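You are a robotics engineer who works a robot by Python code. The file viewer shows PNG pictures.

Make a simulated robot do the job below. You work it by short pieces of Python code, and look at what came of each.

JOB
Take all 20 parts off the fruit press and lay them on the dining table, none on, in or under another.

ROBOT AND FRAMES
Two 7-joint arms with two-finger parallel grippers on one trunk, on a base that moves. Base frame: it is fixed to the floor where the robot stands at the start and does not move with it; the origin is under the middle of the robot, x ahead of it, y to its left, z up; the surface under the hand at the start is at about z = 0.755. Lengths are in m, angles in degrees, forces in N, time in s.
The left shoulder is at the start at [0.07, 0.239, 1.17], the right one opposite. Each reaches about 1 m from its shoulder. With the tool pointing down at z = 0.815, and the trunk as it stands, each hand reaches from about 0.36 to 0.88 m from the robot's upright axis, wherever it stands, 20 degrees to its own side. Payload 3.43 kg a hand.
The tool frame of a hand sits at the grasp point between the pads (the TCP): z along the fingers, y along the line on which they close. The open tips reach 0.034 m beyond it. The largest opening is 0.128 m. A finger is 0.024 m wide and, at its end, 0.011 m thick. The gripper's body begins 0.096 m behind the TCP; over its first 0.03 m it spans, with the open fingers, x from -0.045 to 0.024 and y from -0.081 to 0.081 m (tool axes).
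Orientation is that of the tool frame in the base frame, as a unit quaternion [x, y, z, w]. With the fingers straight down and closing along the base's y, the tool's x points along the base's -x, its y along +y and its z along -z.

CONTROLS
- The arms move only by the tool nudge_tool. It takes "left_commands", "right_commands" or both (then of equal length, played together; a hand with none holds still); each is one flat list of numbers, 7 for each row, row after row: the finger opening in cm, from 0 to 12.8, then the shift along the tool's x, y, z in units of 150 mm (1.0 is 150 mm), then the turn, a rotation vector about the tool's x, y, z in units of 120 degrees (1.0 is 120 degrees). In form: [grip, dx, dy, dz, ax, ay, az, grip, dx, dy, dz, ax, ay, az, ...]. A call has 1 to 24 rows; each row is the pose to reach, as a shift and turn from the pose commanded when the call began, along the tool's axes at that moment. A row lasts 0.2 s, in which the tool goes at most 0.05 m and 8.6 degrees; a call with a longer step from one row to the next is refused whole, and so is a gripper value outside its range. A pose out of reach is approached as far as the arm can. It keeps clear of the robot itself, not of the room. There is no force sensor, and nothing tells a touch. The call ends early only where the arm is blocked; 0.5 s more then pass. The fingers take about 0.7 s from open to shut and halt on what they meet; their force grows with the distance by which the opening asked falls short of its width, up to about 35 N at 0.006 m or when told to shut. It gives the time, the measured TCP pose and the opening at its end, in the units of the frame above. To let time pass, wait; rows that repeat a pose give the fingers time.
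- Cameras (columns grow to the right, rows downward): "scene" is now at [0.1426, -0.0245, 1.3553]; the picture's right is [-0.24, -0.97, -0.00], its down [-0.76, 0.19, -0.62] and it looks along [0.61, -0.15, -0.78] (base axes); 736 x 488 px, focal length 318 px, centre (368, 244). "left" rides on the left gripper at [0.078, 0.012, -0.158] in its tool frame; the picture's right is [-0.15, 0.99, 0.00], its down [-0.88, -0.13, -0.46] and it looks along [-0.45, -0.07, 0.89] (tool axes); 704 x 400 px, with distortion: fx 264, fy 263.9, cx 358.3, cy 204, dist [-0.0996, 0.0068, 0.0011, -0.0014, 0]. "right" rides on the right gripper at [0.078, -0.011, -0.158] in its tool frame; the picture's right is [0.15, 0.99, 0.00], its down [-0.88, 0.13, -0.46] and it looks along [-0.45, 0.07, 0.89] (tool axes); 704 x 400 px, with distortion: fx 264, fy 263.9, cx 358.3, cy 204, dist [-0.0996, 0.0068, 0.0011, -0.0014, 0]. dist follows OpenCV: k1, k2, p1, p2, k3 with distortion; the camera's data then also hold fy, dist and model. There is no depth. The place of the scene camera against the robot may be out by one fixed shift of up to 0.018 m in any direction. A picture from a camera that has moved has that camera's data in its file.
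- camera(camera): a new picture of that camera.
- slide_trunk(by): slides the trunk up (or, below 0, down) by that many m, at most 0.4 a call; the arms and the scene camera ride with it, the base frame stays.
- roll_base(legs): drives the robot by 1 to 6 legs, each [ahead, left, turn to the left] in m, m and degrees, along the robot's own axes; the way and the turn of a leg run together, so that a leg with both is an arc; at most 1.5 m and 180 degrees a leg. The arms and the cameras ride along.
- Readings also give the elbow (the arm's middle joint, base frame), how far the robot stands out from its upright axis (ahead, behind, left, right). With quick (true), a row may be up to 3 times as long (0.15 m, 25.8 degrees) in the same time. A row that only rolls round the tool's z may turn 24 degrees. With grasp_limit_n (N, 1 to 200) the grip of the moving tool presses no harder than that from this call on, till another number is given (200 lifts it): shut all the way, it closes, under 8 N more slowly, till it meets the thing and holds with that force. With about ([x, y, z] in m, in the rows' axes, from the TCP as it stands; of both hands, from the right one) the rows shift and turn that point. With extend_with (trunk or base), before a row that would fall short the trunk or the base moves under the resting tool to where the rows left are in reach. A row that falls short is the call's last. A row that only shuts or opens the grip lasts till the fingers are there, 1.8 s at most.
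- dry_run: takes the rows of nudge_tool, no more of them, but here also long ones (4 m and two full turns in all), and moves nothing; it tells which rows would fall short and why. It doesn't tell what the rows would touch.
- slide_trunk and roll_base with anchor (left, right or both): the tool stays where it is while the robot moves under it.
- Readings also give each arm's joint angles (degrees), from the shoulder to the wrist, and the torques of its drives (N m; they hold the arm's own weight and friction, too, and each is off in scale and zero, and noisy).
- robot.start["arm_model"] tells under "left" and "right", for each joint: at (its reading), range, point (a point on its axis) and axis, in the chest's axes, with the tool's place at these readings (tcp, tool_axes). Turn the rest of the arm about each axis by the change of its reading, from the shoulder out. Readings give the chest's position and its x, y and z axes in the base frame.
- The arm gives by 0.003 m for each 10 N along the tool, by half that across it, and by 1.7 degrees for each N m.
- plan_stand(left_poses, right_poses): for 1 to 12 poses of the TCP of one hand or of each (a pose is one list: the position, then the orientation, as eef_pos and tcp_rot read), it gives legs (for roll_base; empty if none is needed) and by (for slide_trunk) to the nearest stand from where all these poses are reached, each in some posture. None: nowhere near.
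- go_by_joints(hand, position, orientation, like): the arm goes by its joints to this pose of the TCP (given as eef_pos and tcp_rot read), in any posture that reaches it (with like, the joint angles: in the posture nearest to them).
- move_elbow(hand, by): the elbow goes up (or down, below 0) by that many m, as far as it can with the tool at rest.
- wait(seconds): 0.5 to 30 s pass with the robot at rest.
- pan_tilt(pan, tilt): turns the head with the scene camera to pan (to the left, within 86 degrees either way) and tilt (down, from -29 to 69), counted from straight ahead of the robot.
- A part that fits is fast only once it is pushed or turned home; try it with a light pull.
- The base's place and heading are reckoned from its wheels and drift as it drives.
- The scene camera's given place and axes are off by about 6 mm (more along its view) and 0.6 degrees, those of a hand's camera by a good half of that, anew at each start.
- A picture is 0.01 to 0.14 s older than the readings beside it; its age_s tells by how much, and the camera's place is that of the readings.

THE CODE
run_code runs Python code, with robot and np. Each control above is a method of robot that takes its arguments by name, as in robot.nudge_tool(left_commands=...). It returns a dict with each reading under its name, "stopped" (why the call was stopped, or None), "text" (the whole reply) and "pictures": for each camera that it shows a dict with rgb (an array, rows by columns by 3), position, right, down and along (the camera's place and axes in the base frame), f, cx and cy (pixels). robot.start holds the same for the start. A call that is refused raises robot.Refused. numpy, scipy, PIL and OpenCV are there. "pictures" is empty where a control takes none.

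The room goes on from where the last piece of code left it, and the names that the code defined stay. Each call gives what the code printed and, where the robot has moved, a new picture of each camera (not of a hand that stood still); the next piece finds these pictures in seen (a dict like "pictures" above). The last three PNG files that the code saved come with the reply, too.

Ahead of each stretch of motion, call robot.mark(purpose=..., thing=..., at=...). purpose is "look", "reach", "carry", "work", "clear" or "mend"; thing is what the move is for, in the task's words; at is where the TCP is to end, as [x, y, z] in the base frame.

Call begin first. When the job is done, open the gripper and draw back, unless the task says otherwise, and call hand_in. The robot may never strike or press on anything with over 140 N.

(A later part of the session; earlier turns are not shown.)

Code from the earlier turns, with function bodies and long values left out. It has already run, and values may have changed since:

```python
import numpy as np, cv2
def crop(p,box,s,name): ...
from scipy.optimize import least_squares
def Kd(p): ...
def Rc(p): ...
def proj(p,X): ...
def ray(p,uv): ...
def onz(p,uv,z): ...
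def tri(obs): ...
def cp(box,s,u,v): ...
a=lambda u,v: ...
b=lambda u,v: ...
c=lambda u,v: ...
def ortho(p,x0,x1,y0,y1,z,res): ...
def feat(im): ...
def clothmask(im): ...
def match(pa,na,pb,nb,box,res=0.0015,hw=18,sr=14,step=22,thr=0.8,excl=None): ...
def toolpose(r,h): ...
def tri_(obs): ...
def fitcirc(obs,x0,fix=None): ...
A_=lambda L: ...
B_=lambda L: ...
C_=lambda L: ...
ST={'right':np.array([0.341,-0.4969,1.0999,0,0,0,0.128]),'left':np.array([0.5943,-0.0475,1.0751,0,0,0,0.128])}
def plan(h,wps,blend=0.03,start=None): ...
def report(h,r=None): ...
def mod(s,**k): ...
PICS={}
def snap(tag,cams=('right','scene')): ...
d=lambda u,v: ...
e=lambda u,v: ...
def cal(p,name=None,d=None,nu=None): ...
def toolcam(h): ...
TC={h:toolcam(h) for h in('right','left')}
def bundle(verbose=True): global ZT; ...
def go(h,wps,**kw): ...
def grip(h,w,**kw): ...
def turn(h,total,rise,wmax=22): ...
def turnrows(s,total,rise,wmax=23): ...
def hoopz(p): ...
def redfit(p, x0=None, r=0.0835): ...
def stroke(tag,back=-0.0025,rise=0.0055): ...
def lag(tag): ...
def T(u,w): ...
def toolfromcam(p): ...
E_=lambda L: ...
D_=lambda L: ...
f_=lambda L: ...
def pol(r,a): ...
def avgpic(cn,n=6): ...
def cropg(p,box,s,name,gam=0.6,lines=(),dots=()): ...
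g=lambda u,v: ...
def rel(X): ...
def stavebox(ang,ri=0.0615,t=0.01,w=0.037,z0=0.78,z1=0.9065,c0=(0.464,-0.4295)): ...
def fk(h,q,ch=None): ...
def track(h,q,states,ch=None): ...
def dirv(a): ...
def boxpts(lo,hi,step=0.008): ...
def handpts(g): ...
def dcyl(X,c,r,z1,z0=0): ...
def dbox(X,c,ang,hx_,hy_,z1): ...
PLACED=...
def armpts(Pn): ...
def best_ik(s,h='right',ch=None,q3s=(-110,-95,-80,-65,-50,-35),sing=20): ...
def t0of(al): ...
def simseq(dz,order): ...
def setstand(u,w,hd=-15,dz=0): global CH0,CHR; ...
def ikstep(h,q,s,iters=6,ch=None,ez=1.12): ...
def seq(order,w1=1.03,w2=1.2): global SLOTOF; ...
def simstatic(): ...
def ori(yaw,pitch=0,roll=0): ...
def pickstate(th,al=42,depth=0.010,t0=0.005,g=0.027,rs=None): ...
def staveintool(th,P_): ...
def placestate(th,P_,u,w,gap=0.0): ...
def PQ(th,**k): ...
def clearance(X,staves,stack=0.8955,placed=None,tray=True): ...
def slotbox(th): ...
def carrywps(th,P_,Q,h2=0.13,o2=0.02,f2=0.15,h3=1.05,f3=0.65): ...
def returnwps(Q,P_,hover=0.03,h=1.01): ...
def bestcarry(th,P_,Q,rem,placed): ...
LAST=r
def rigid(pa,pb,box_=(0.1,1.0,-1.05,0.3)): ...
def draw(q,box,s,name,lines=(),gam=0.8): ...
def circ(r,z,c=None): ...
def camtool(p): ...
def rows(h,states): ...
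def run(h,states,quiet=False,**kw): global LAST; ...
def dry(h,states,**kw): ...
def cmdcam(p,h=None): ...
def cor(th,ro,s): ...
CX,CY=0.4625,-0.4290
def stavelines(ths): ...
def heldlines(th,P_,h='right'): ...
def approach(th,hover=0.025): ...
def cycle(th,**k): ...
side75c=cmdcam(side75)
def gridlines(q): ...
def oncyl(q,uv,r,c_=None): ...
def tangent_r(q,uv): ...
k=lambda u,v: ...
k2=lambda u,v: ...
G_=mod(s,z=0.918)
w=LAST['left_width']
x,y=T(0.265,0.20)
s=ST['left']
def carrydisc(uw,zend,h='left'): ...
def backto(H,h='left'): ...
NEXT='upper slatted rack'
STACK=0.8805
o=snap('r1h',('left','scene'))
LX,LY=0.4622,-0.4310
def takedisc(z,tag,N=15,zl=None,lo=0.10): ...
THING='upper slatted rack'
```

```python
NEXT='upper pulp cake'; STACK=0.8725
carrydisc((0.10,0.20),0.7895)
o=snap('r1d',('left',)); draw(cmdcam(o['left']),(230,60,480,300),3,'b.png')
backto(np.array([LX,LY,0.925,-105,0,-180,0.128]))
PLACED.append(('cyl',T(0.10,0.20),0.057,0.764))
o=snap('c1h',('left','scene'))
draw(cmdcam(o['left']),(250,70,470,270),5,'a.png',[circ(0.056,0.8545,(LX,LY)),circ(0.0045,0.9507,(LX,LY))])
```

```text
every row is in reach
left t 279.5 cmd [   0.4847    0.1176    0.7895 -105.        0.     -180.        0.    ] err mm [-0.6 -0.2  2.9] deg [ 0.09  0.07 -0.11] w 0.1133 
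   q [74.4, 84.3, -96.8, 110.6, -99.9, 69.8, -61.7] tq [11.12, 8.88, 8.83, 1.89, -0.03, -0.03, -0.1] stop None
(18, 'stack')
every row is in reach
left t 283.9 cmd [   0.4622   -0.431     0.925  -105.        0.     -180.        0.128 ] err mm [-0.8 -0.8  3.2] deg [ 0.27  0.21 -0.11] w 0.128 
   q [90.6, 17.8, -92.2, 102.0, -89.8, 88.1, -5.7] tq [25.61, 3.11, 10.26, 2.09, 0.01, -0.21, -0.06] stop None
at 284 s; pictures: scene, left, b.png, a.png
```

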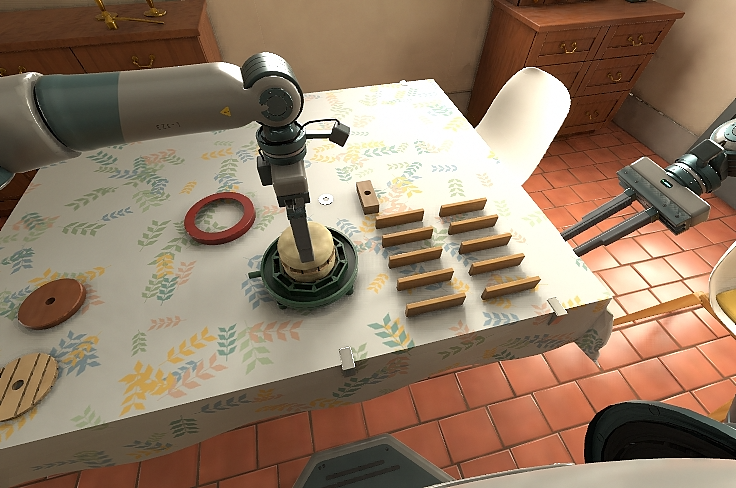

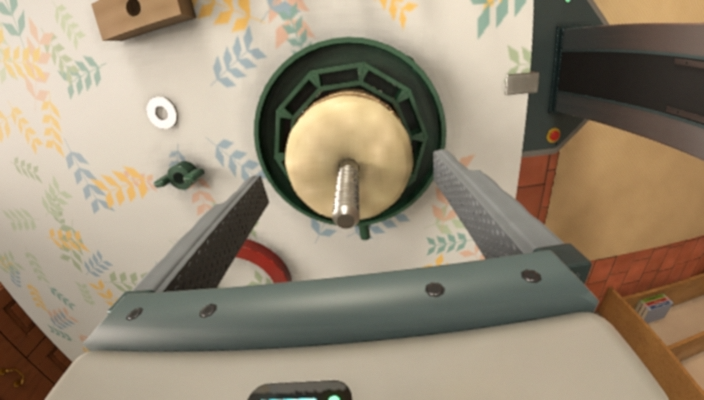

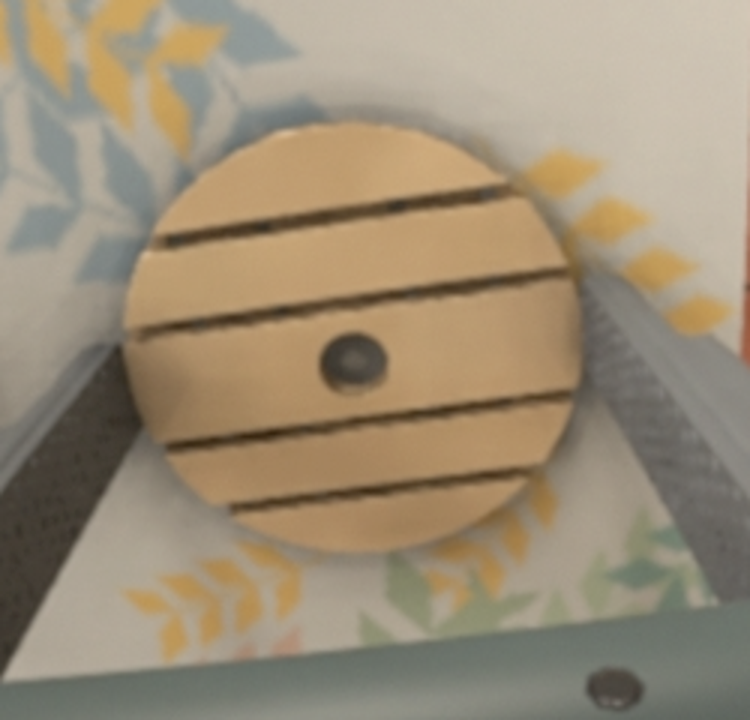

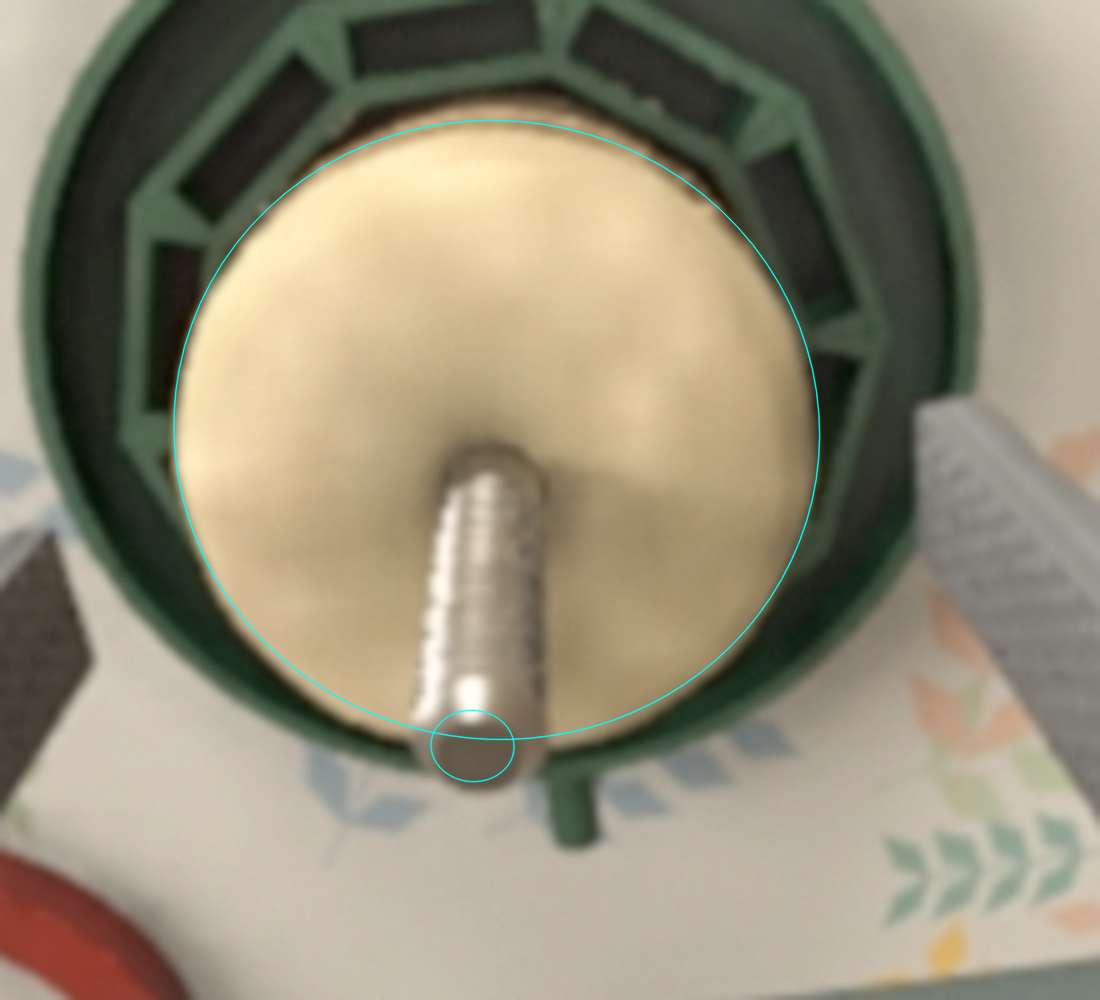

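```python
THING='upper pulp cake'
takedisc(0.8765,'c1',N=12,zl=1.008)
```

```text
left t 286.9 cmd [   0.4622   -0.431     0.8765 -105.        0.     -180.        0.    ] err mm [-0.7 -1.1  1.3] deg [0.09 0.07 0.05] w 0.1098 
   q [86.6, 17.8, -94.5, 101.6, -94.4, 85.2, -5.7] tq [26.16, 3.8, 11.26, 0.76, -0.17, 0.15, -0.01] stop None
left t 289.2 cmd [   0.4622   -0.431     1.008  -105.        0.     -180.        0.    ] err mm [-1.2 -0.8  0.3] deg [ 0.07 -0.09 -0.11] w 0.1098 
   q [96.4, 17.9, -87.1, 101.6, -83.3, 93.4, -5.8] tq [28.15, 3.87, 12.39, -0.07, -0.02, 0.11, -0.06] stop None
at 289 s; pictures: scene, left, a.png, b.png
```

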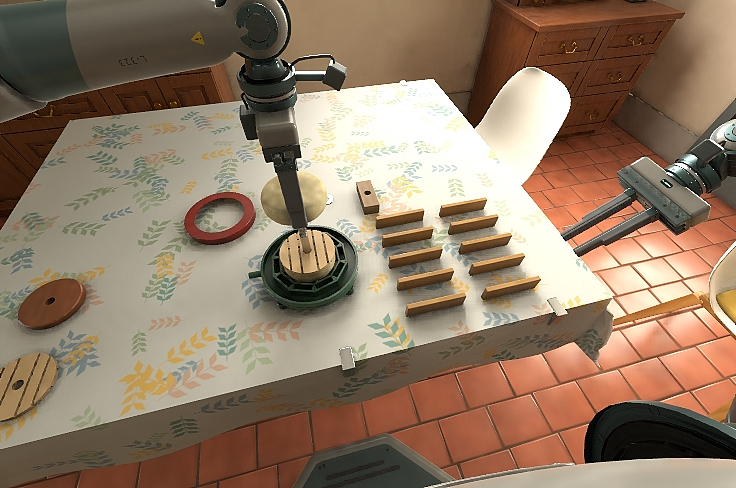

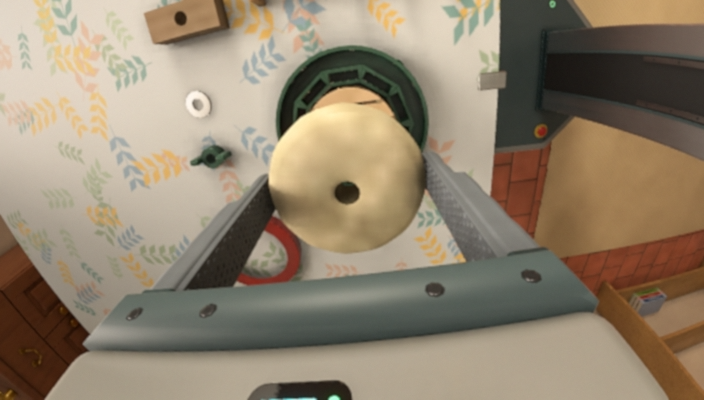

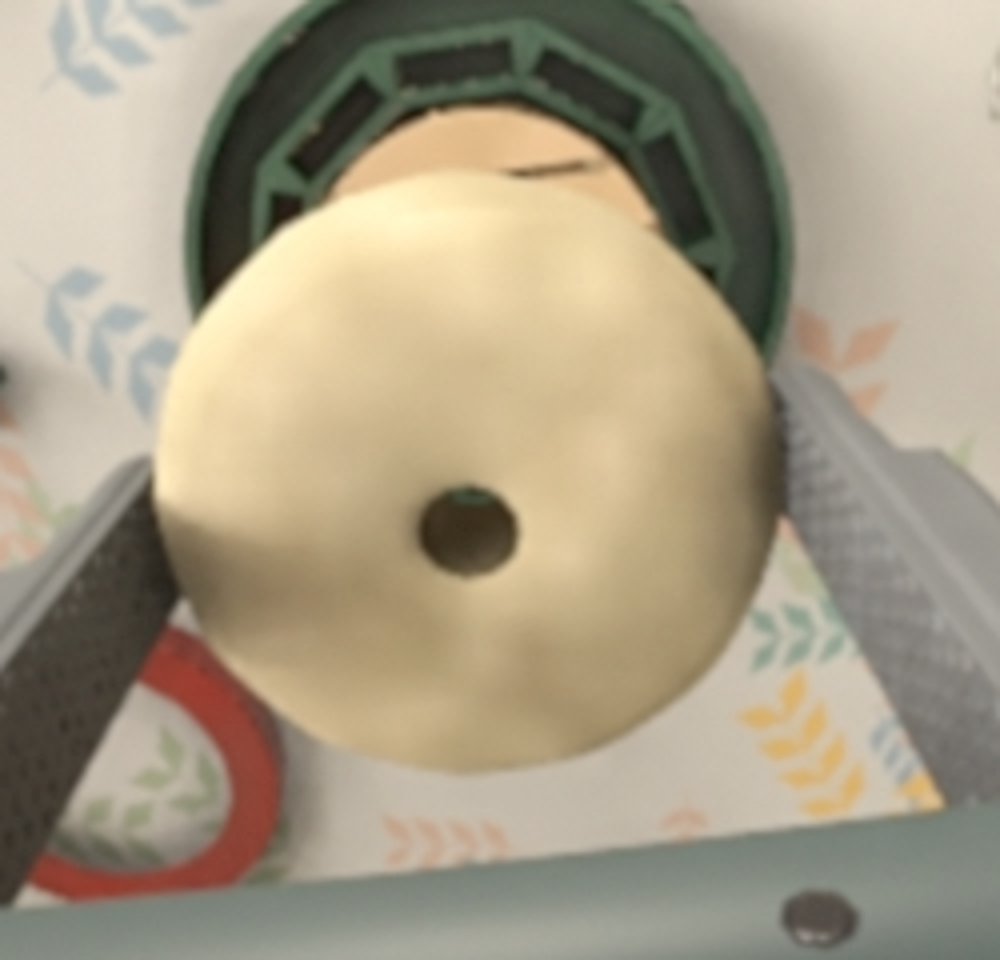

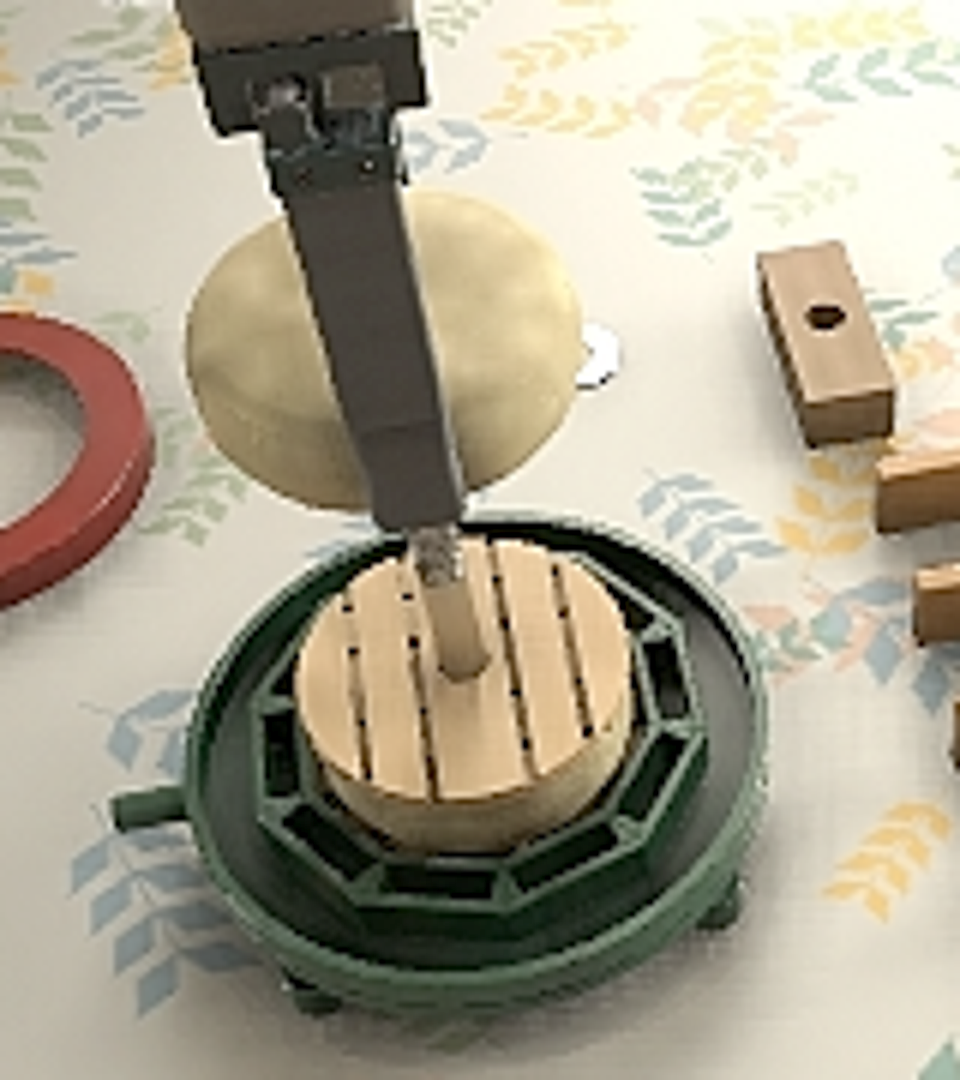

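```python
NEXT='middle slatted rack'; STACK=0.8365
carrydisc((0.265,0.35),0.7955)
o=snap('c1d',('left','scene')); sc2=o['scene']
backto(np.array([LX,LY,0.89,-105,0,-180,0.128]))
PLACED.append(('cyl',T(0.265,0.35),0.056,0.792))
o=snap('r2h',('left','scene'))
draw(cmdcam(o['left']),(250,70,470,300),5,'a.png',[circ(0.0565,0.8357,(LX,LY)),circ(0.0045,0.9507,(LX,LY))])
draw(cal(sc2),(240,190,370,320),8,'b.png',[circ(0.0565,0.8345,(0.463,-0.4318))])
```

```text
every row is in reach
left t 292.5 cmd [   0.6039   -0.0709    0.7955 -105.        0.     -180.        0.    ] err mm [-1.   0.5  3.7] deg [ 0.07 -0.09 -0.11] w 0.1098 
   q [78.3, 56.9, -94.3, 96.1, -98.2, 76.6, -49.4] tq [22.22, 6.27, 10.84, 2.11, 0.09, 0.03, -0.09] stop None
(19, 'stack')
every row is in reach
left t 296.4 cmd [   0.4622   -0.431     0.89   -105.        0.     -180.        0.128 ] err mm [-2.1 -0.2  1.2] deg [ 0.23 -0.11 -0.11] w 0.1279 
   q [86.4, 17.9, -92.6, 102.0, -94.3, 87.2, -5.6] tq [24.86, 2.96, 10.75, 1.84, -0.05, -0.19, 0.07] stop None
at 296 s; pictures: scene, left, a.png, b.png
```

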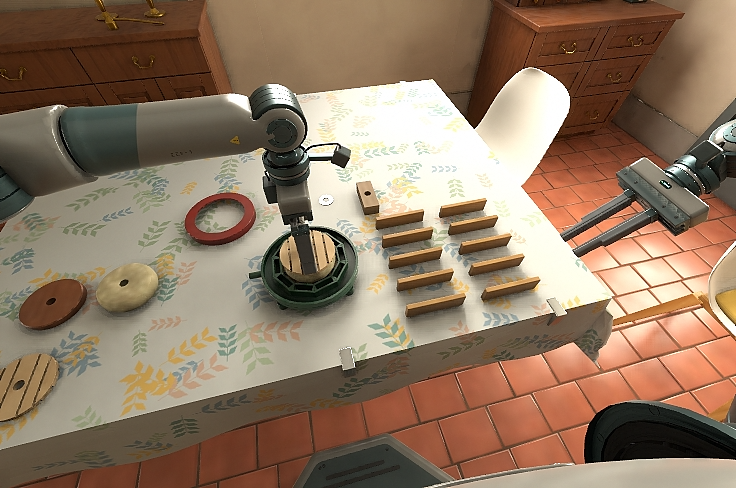

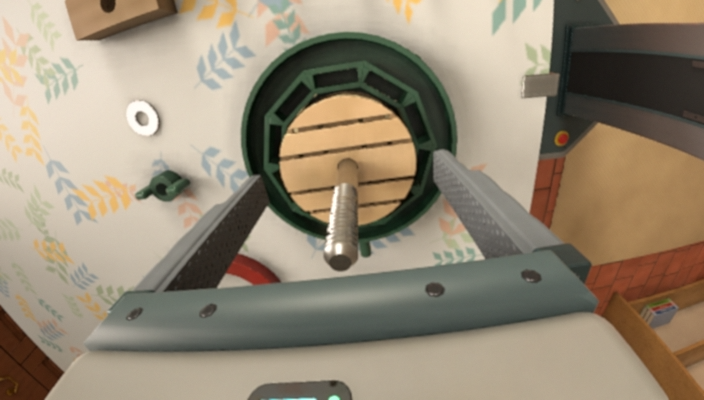

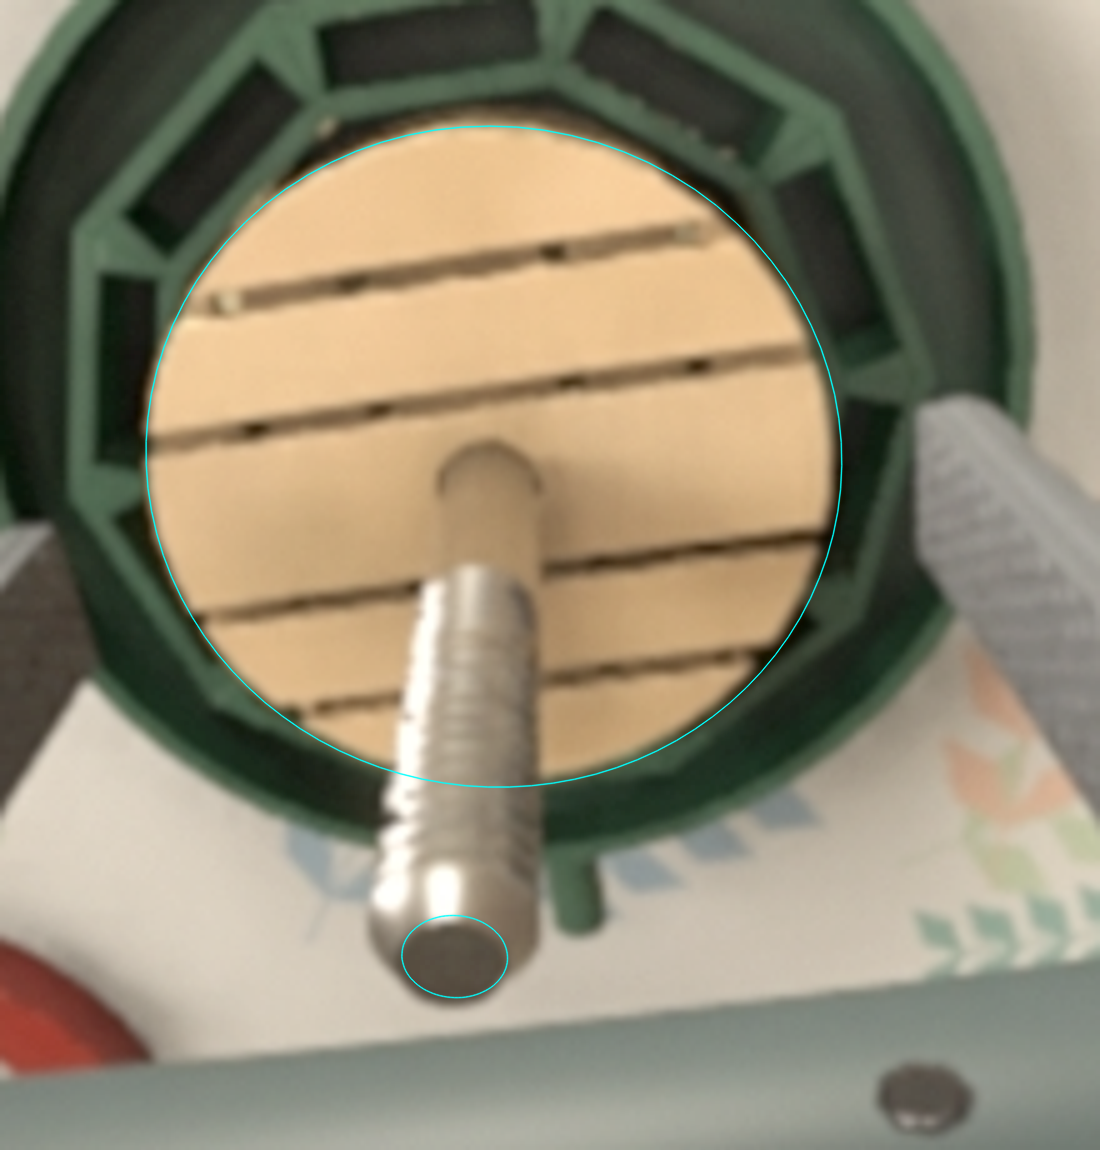

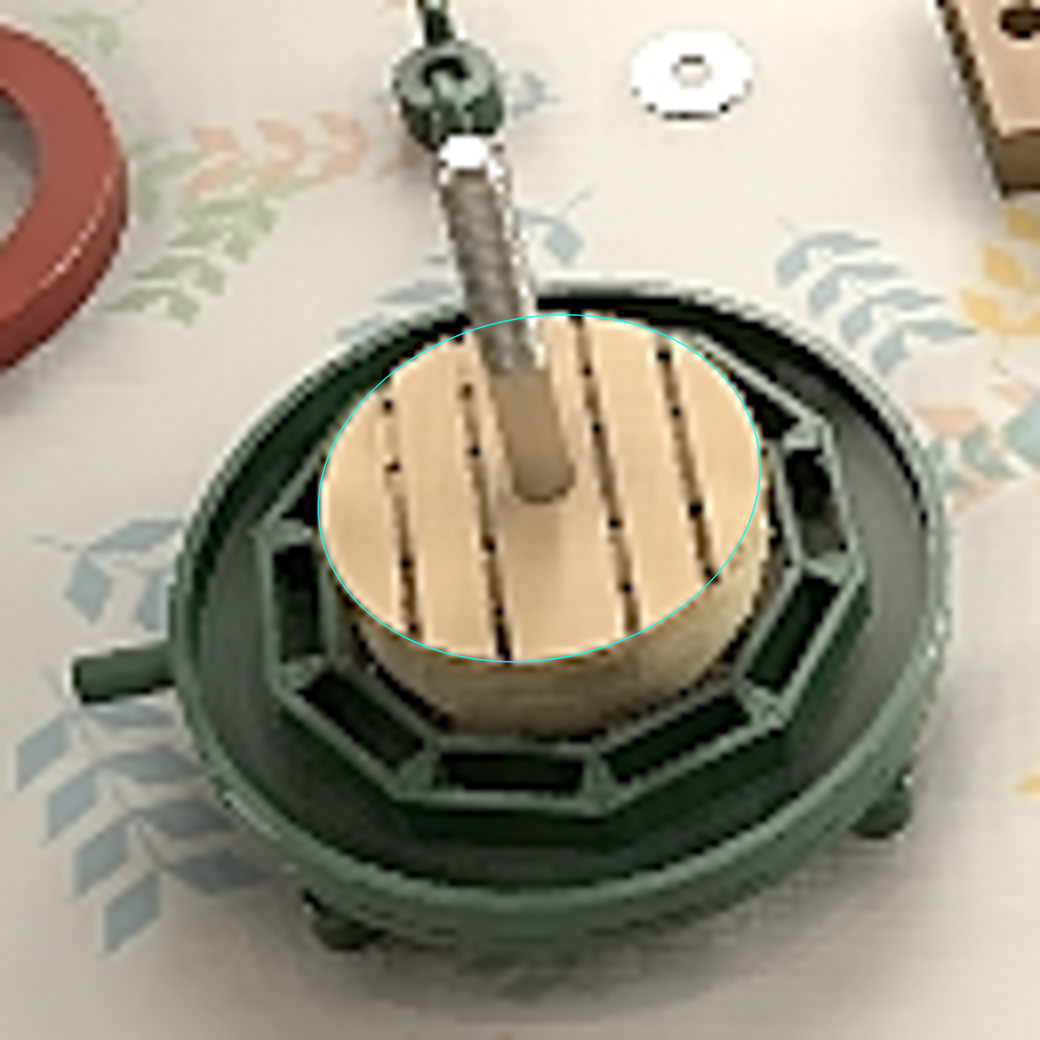

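```python
LX,LY=0.4626,-0.4312
THING='middle slatted rack'
takedisc(0.863,'r2',N=15,zl=1.0)
```

```text
left t 298.8 cmd [   0.4626   -0.4312    0.863  -105.        0.     -180.        0.    ] err mm [-0.8 -0.9  1.4] deg [ 0.48 -0.06 -0.11] w 0.1132 
   q [84.3, 17.6, -93.9, 100.9, -96.4, 85.8, -6.2] tq [26.99, 3.54, 10.94, 1.9, 0.04, 0.06, -0.02] stop None
left t 301.1 cmd [   0.4626   -0.4312    1.     -105.        0.     -180.        0.    ] err mm [-0.5 -0.2  1.2] deg [ 0.48 -0.06 -0.11] w 0.1132 
   q [94.6, 17.7, -86.2, 101.3, -84.7, 94.5, -6.0] tq [26.27, 2.76, 10.69, 0.07, 0.21, 0.19, -0.03] stop None
at 301 s; pictures: scene, left, a.png, b.png
```

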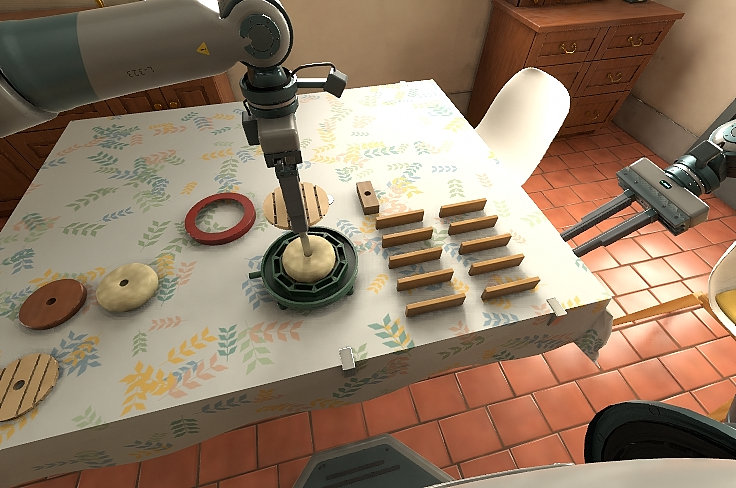

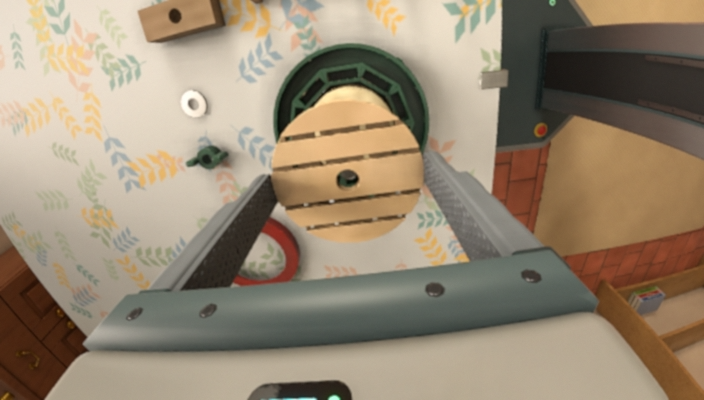

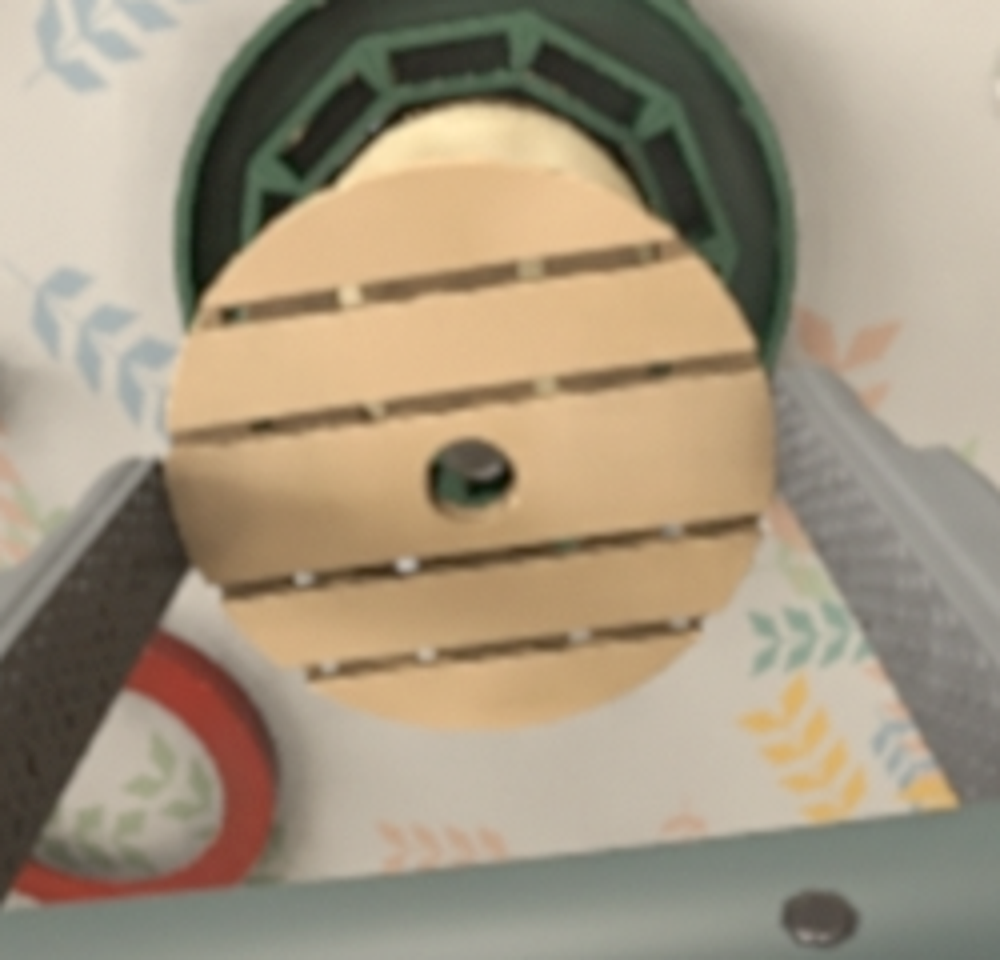

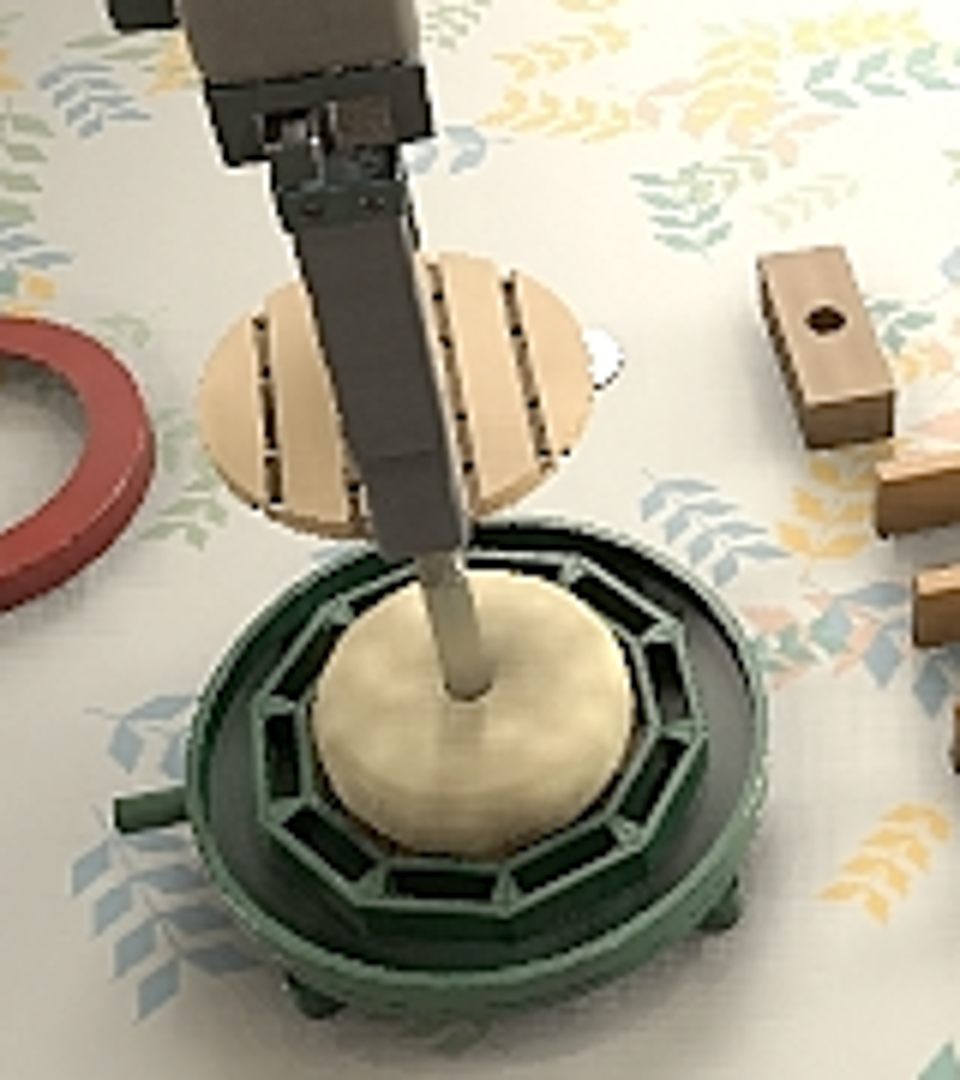

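```python
r2c=dict(PICS['r2h']['left']); tcl=cal(TC['left']); Rr_=ori(-105,0,-180).as_matrix()
r2c['position']=np.array([0.4622,-0.431,0.89])+Rr_@tcl['position']; r2c['right'],r2c['down'],r2c['along']=Rc(tcl)@Rr_.T
carrydisc((0.10,0.35),0.7912)
sc3=avgpic('scene')
k=lambda u,v:cp((250,70),5,u,v); k3=lambda u,v:cp((330,0),5,u,v); k2=lambda u,v:cp((240,190),8,u,v)
def vert(a_,r_,z_,c_): return np.r_[np.array(c_)+dirv(a_)[:2]*r_,z_]
# (camera, angle, outer?, pixel, centre, z offset)
obs=[(r2c,-51,1,k(75,230),0),(r2c,-15,1,k(68,500),0),(r2c,-159,1,k(835,105),0),(r2c,165,1,k(937,385),0),(r2c,129,1,k(862,612),0),(r2c,21,1,k(215,705),0),
     (r2c,-87,0,k(325,113),0),(r2c,-123,0,k(555,85),0),(r2c,-159,0,k(755,178),0),(r2c,-51,0,k(168,278),0),
     (side75c,21,0,k3(435,105),1),(side75c,-15,0,k3(675,88),1),(side75c,57,1,k3(168,190),1),(side75c,-51,1,k3(955,130),1),(side75c,57,0,k3(272,235),1),(side75c,-51,0,k3(838,195),1)]
def res(x): return np.concatenate([proj(q,vert(a_,x[ou],x[2]+0.0008*h_,x[3+2*h_:5+2*h_]))[0]-uv for q,a_,ou,uv,h_ in obs])
s_=least_squares(res,[0.064,0.082,0.802,LX,LY,CX,CY],x_scale=0.001); print(s_.x,np.round(s_.fun,1))
RIN,ROUT,ZR=s_.x[:3]
def deca(r_,z_,c_): return np.array([vert(-15+36*i,r_,z_,c_) for i in range(11)])
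draw(cal(sc3),(240,190,370,320),8,'b.png',[deca(RIN,ZR-0.0012,(0.463,-0.4318)),deca(ROUT,ZR-0.0012,(0.463,-0.4318))])
draw(r2c,(240,50,470,260),5,'a.png',[deca(RIN,ZR,s_.x[3:5]),deca(ROUT,ZR,s_.x[3:5])])
```

```text
every row is in reach
left t 304.5 cmd [   0.4448   -0.027     0.7912 -105.        0.     -180.        0.    ] err mm [-0.5 -0.4  1.5] deg [ 0.09  0.07 -0.11] w 0.1132 
   q [74.1, 72.7, -97.1, 124.9, -107.1, 74.8, -35.0] tq [14.02, 7.64, 9.08, 3.39, -0.02, -0.03, 0.02] stop None
[ 0.0748  0.0981  0.7576  0.4704 -0.4186  0.4216 -0.4334] [-0.2 -0.9 -0.1 -0.9  0.8  1.   0.  -1.9 -0.1  1.9 -0.9 -0.1 -0.2  0.1 -0.5 -1.4 -0.7  2.6  1.8 -0.3  0.1 -0.4 -0.1 -0.8  0.8  0.1 -0.6  0.8 -1.
  0.2  0.7  0.2]
at 304 s; pictures: scene, left, b.png, a.png
```

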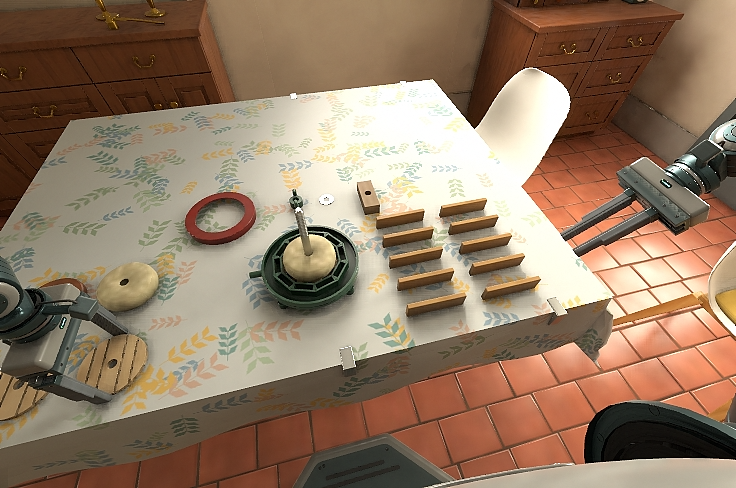

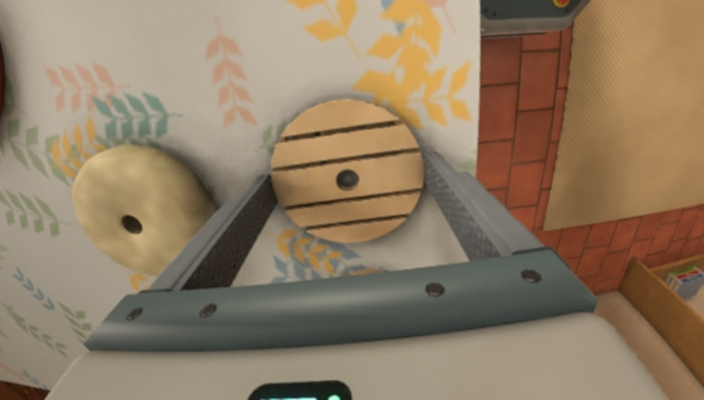

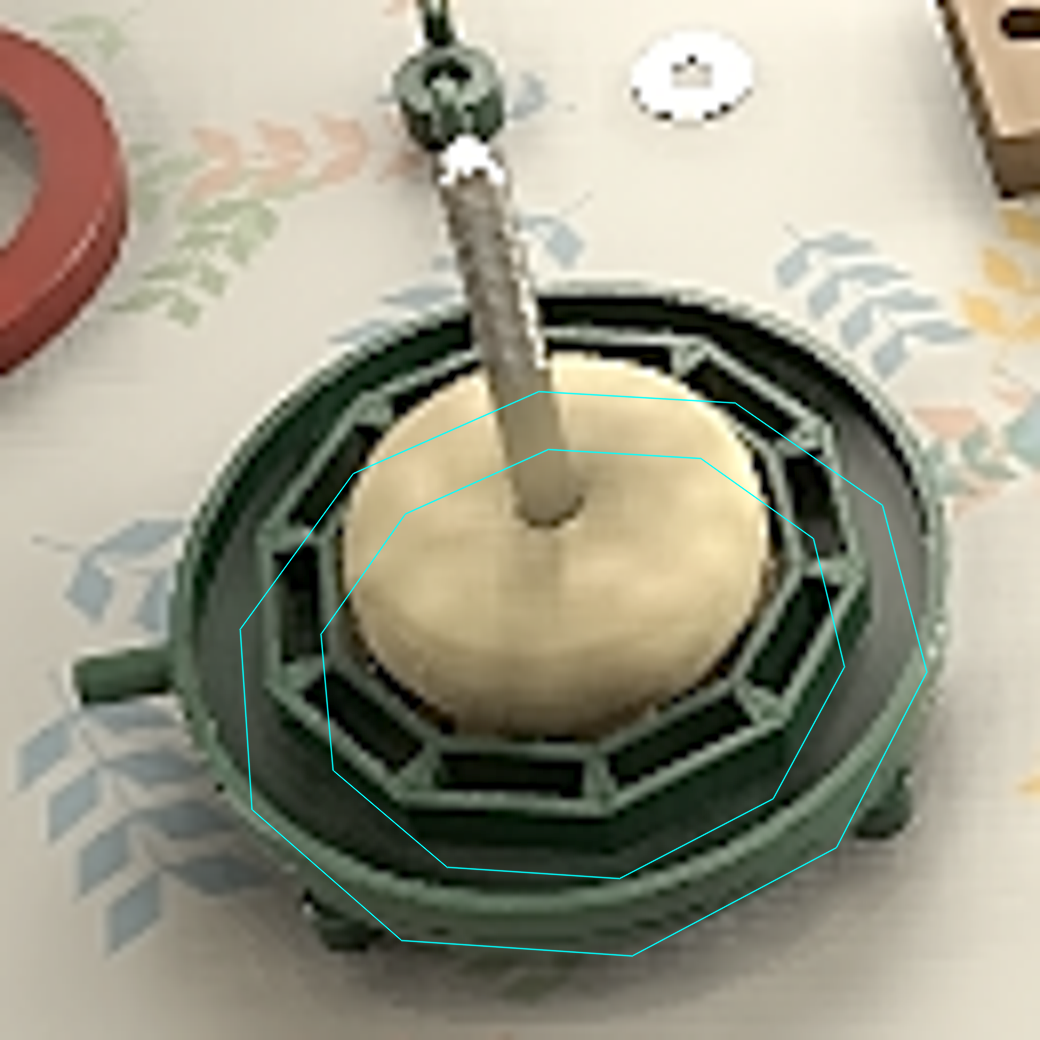

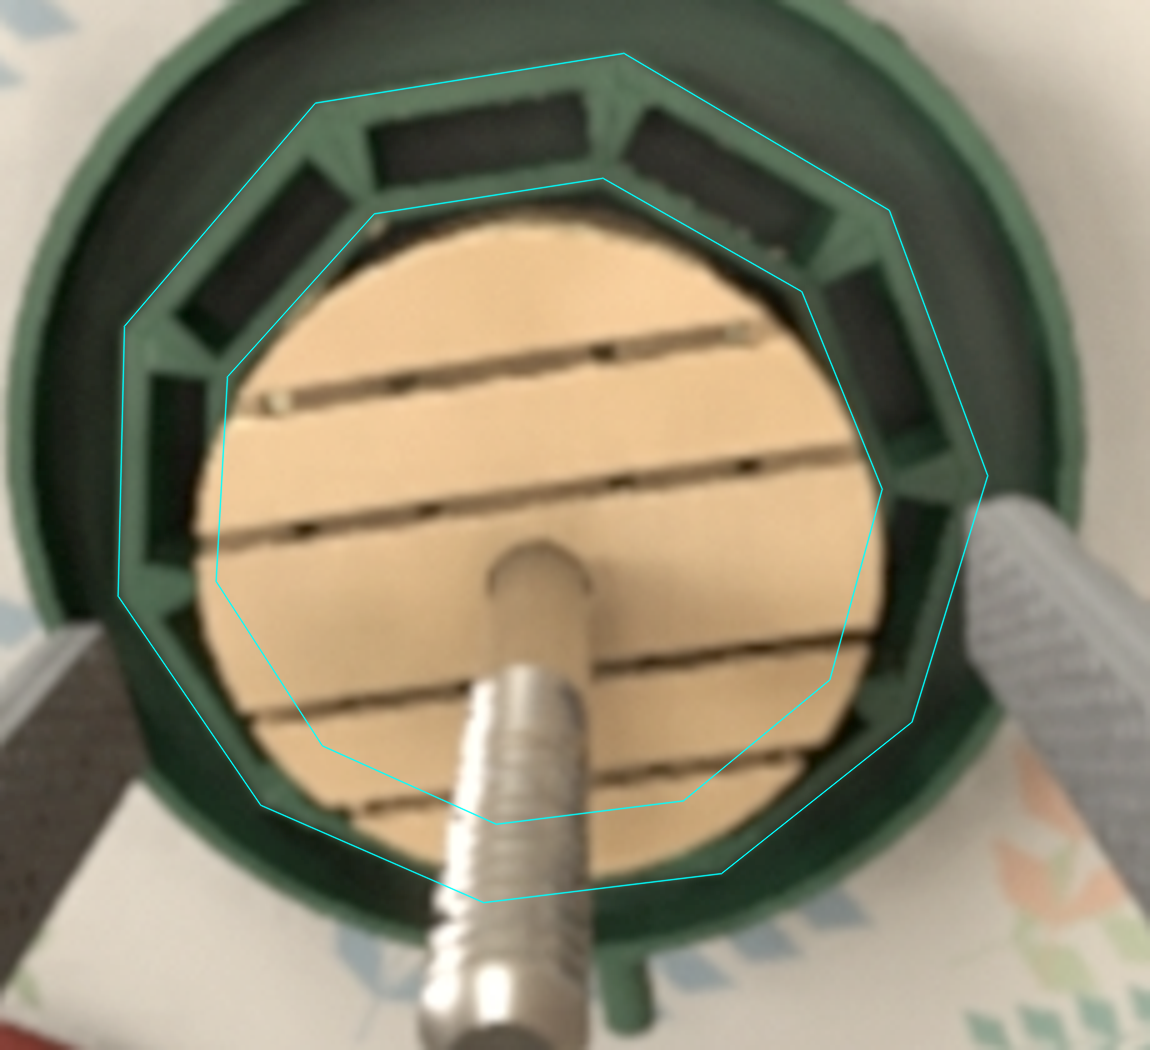

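```python
s_=least_squares(lambda x:res(np.r_[x,0.4626,-0.4312,CX,CY]),[0.064,0.082,0.802],x_scale=0.001); print(s_.x,np.round(s_.fun,1))
RIN,ROUT,ZR=s_.x
draw(cal(sc3),(240,190,370,320),8,'b.png',[deca(RIN,ZR-0.0012,(0.463,-0.4318)),deca(ROUT,ZR-0.0012,(0.463,-0.4318))])
```

```text
[0.0622 0.0817 0.8035] [ 0.8 -1.   0.8 -1.2  1.2  1.   0.3 -2.1  0.2  1.6 -0.2 -0.5  0.7  0.2  0.1 -1.3 -0.3  2.6  2.8 -0.4  1.9 -0.5  2.  -0.8  1.9  0.1  1.9  0.9  0.3
  0.3  2.8  0.4]
at 304 s; pictures: b.png
```

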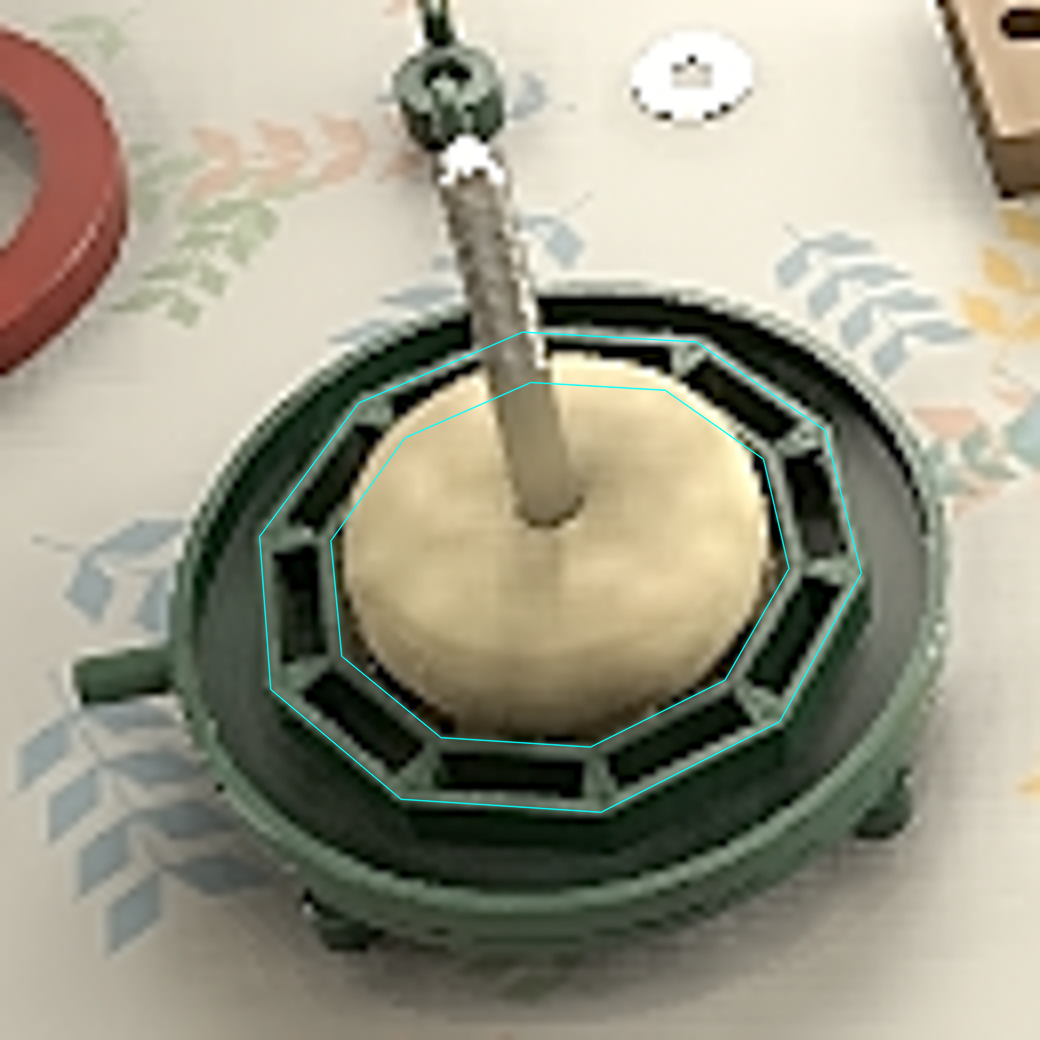

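```python
def tiltstate(zcorner,tau,off=0.008,g=0.128,yaw=-105):
    R=ori(yaw,-tau,-180); z=R.apply([0,0,1]); hz=dirv(yaw); a_=np.radians(tau)
    tip=np.array([LX,LY,zcorner+0.012*np.sin(a_)])+hz*(0.012*np.cos(a_)-off)
    return np.r_[tip-0.034*z,yaw,-tau,-180,g]
G2=tiltstate(0.8050,24); print(G2)
def cl(x): 
    X=ori(*x[3:6]).apply(handpts(x[6]))+x[:3]; return round(dcyl(X,[LX,LY],0.0075,0.951).min()*1000)
print([cl(mod(G2,dz=d_)) for d_ in (0,0.02,0.04,0.06)])
NEXT='lower pulp cake'; STACK=0.828
CXr,CYr=CX,CY; CX,CY=LX,LY
backto(mod(G2,dz=0.04))
PLACED.append(('cyl',T(0.10,0.35),0.057,0.764))
o=snap('c2h',('left','scene'))
draw(cmdcam(o['left']),(240,70,470,300),5,'a.png',[circ(0.055,0.81,(LX,LY)),circ(0.0045,0.9507,(LX,LY)),deca(RIN,ZR,(LX,LY)),deca(ROUT,ZR,(LX,LY))])
draw(cal(o['scene']),(200,130,380,320),5,'b.png')
```

```text
[   0.4654   -0.4207    0.8409 -105.      -24.     -180.        0.128 ]
[19, 20, 34, 52]
(17, 'stack')
every row is in reach
left t 308.3 cmd [   0.4654   -0.4207    0.8809 -105.      -24.     -180.        0.128 ] err mm [-0.4 -1.4  1.9] deg [ 0.21 -0.   -0.12] w 0.1281 
   q [78.3, 31.5, -86.2, 108.6, -94.7, 67.6, -14.3] tq [24.73, 3.9, 10.23, 4.62, -0.12, -0.64, -0.01] stop None
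at 308 s; pictures: scene, left, a.png, b.png
```

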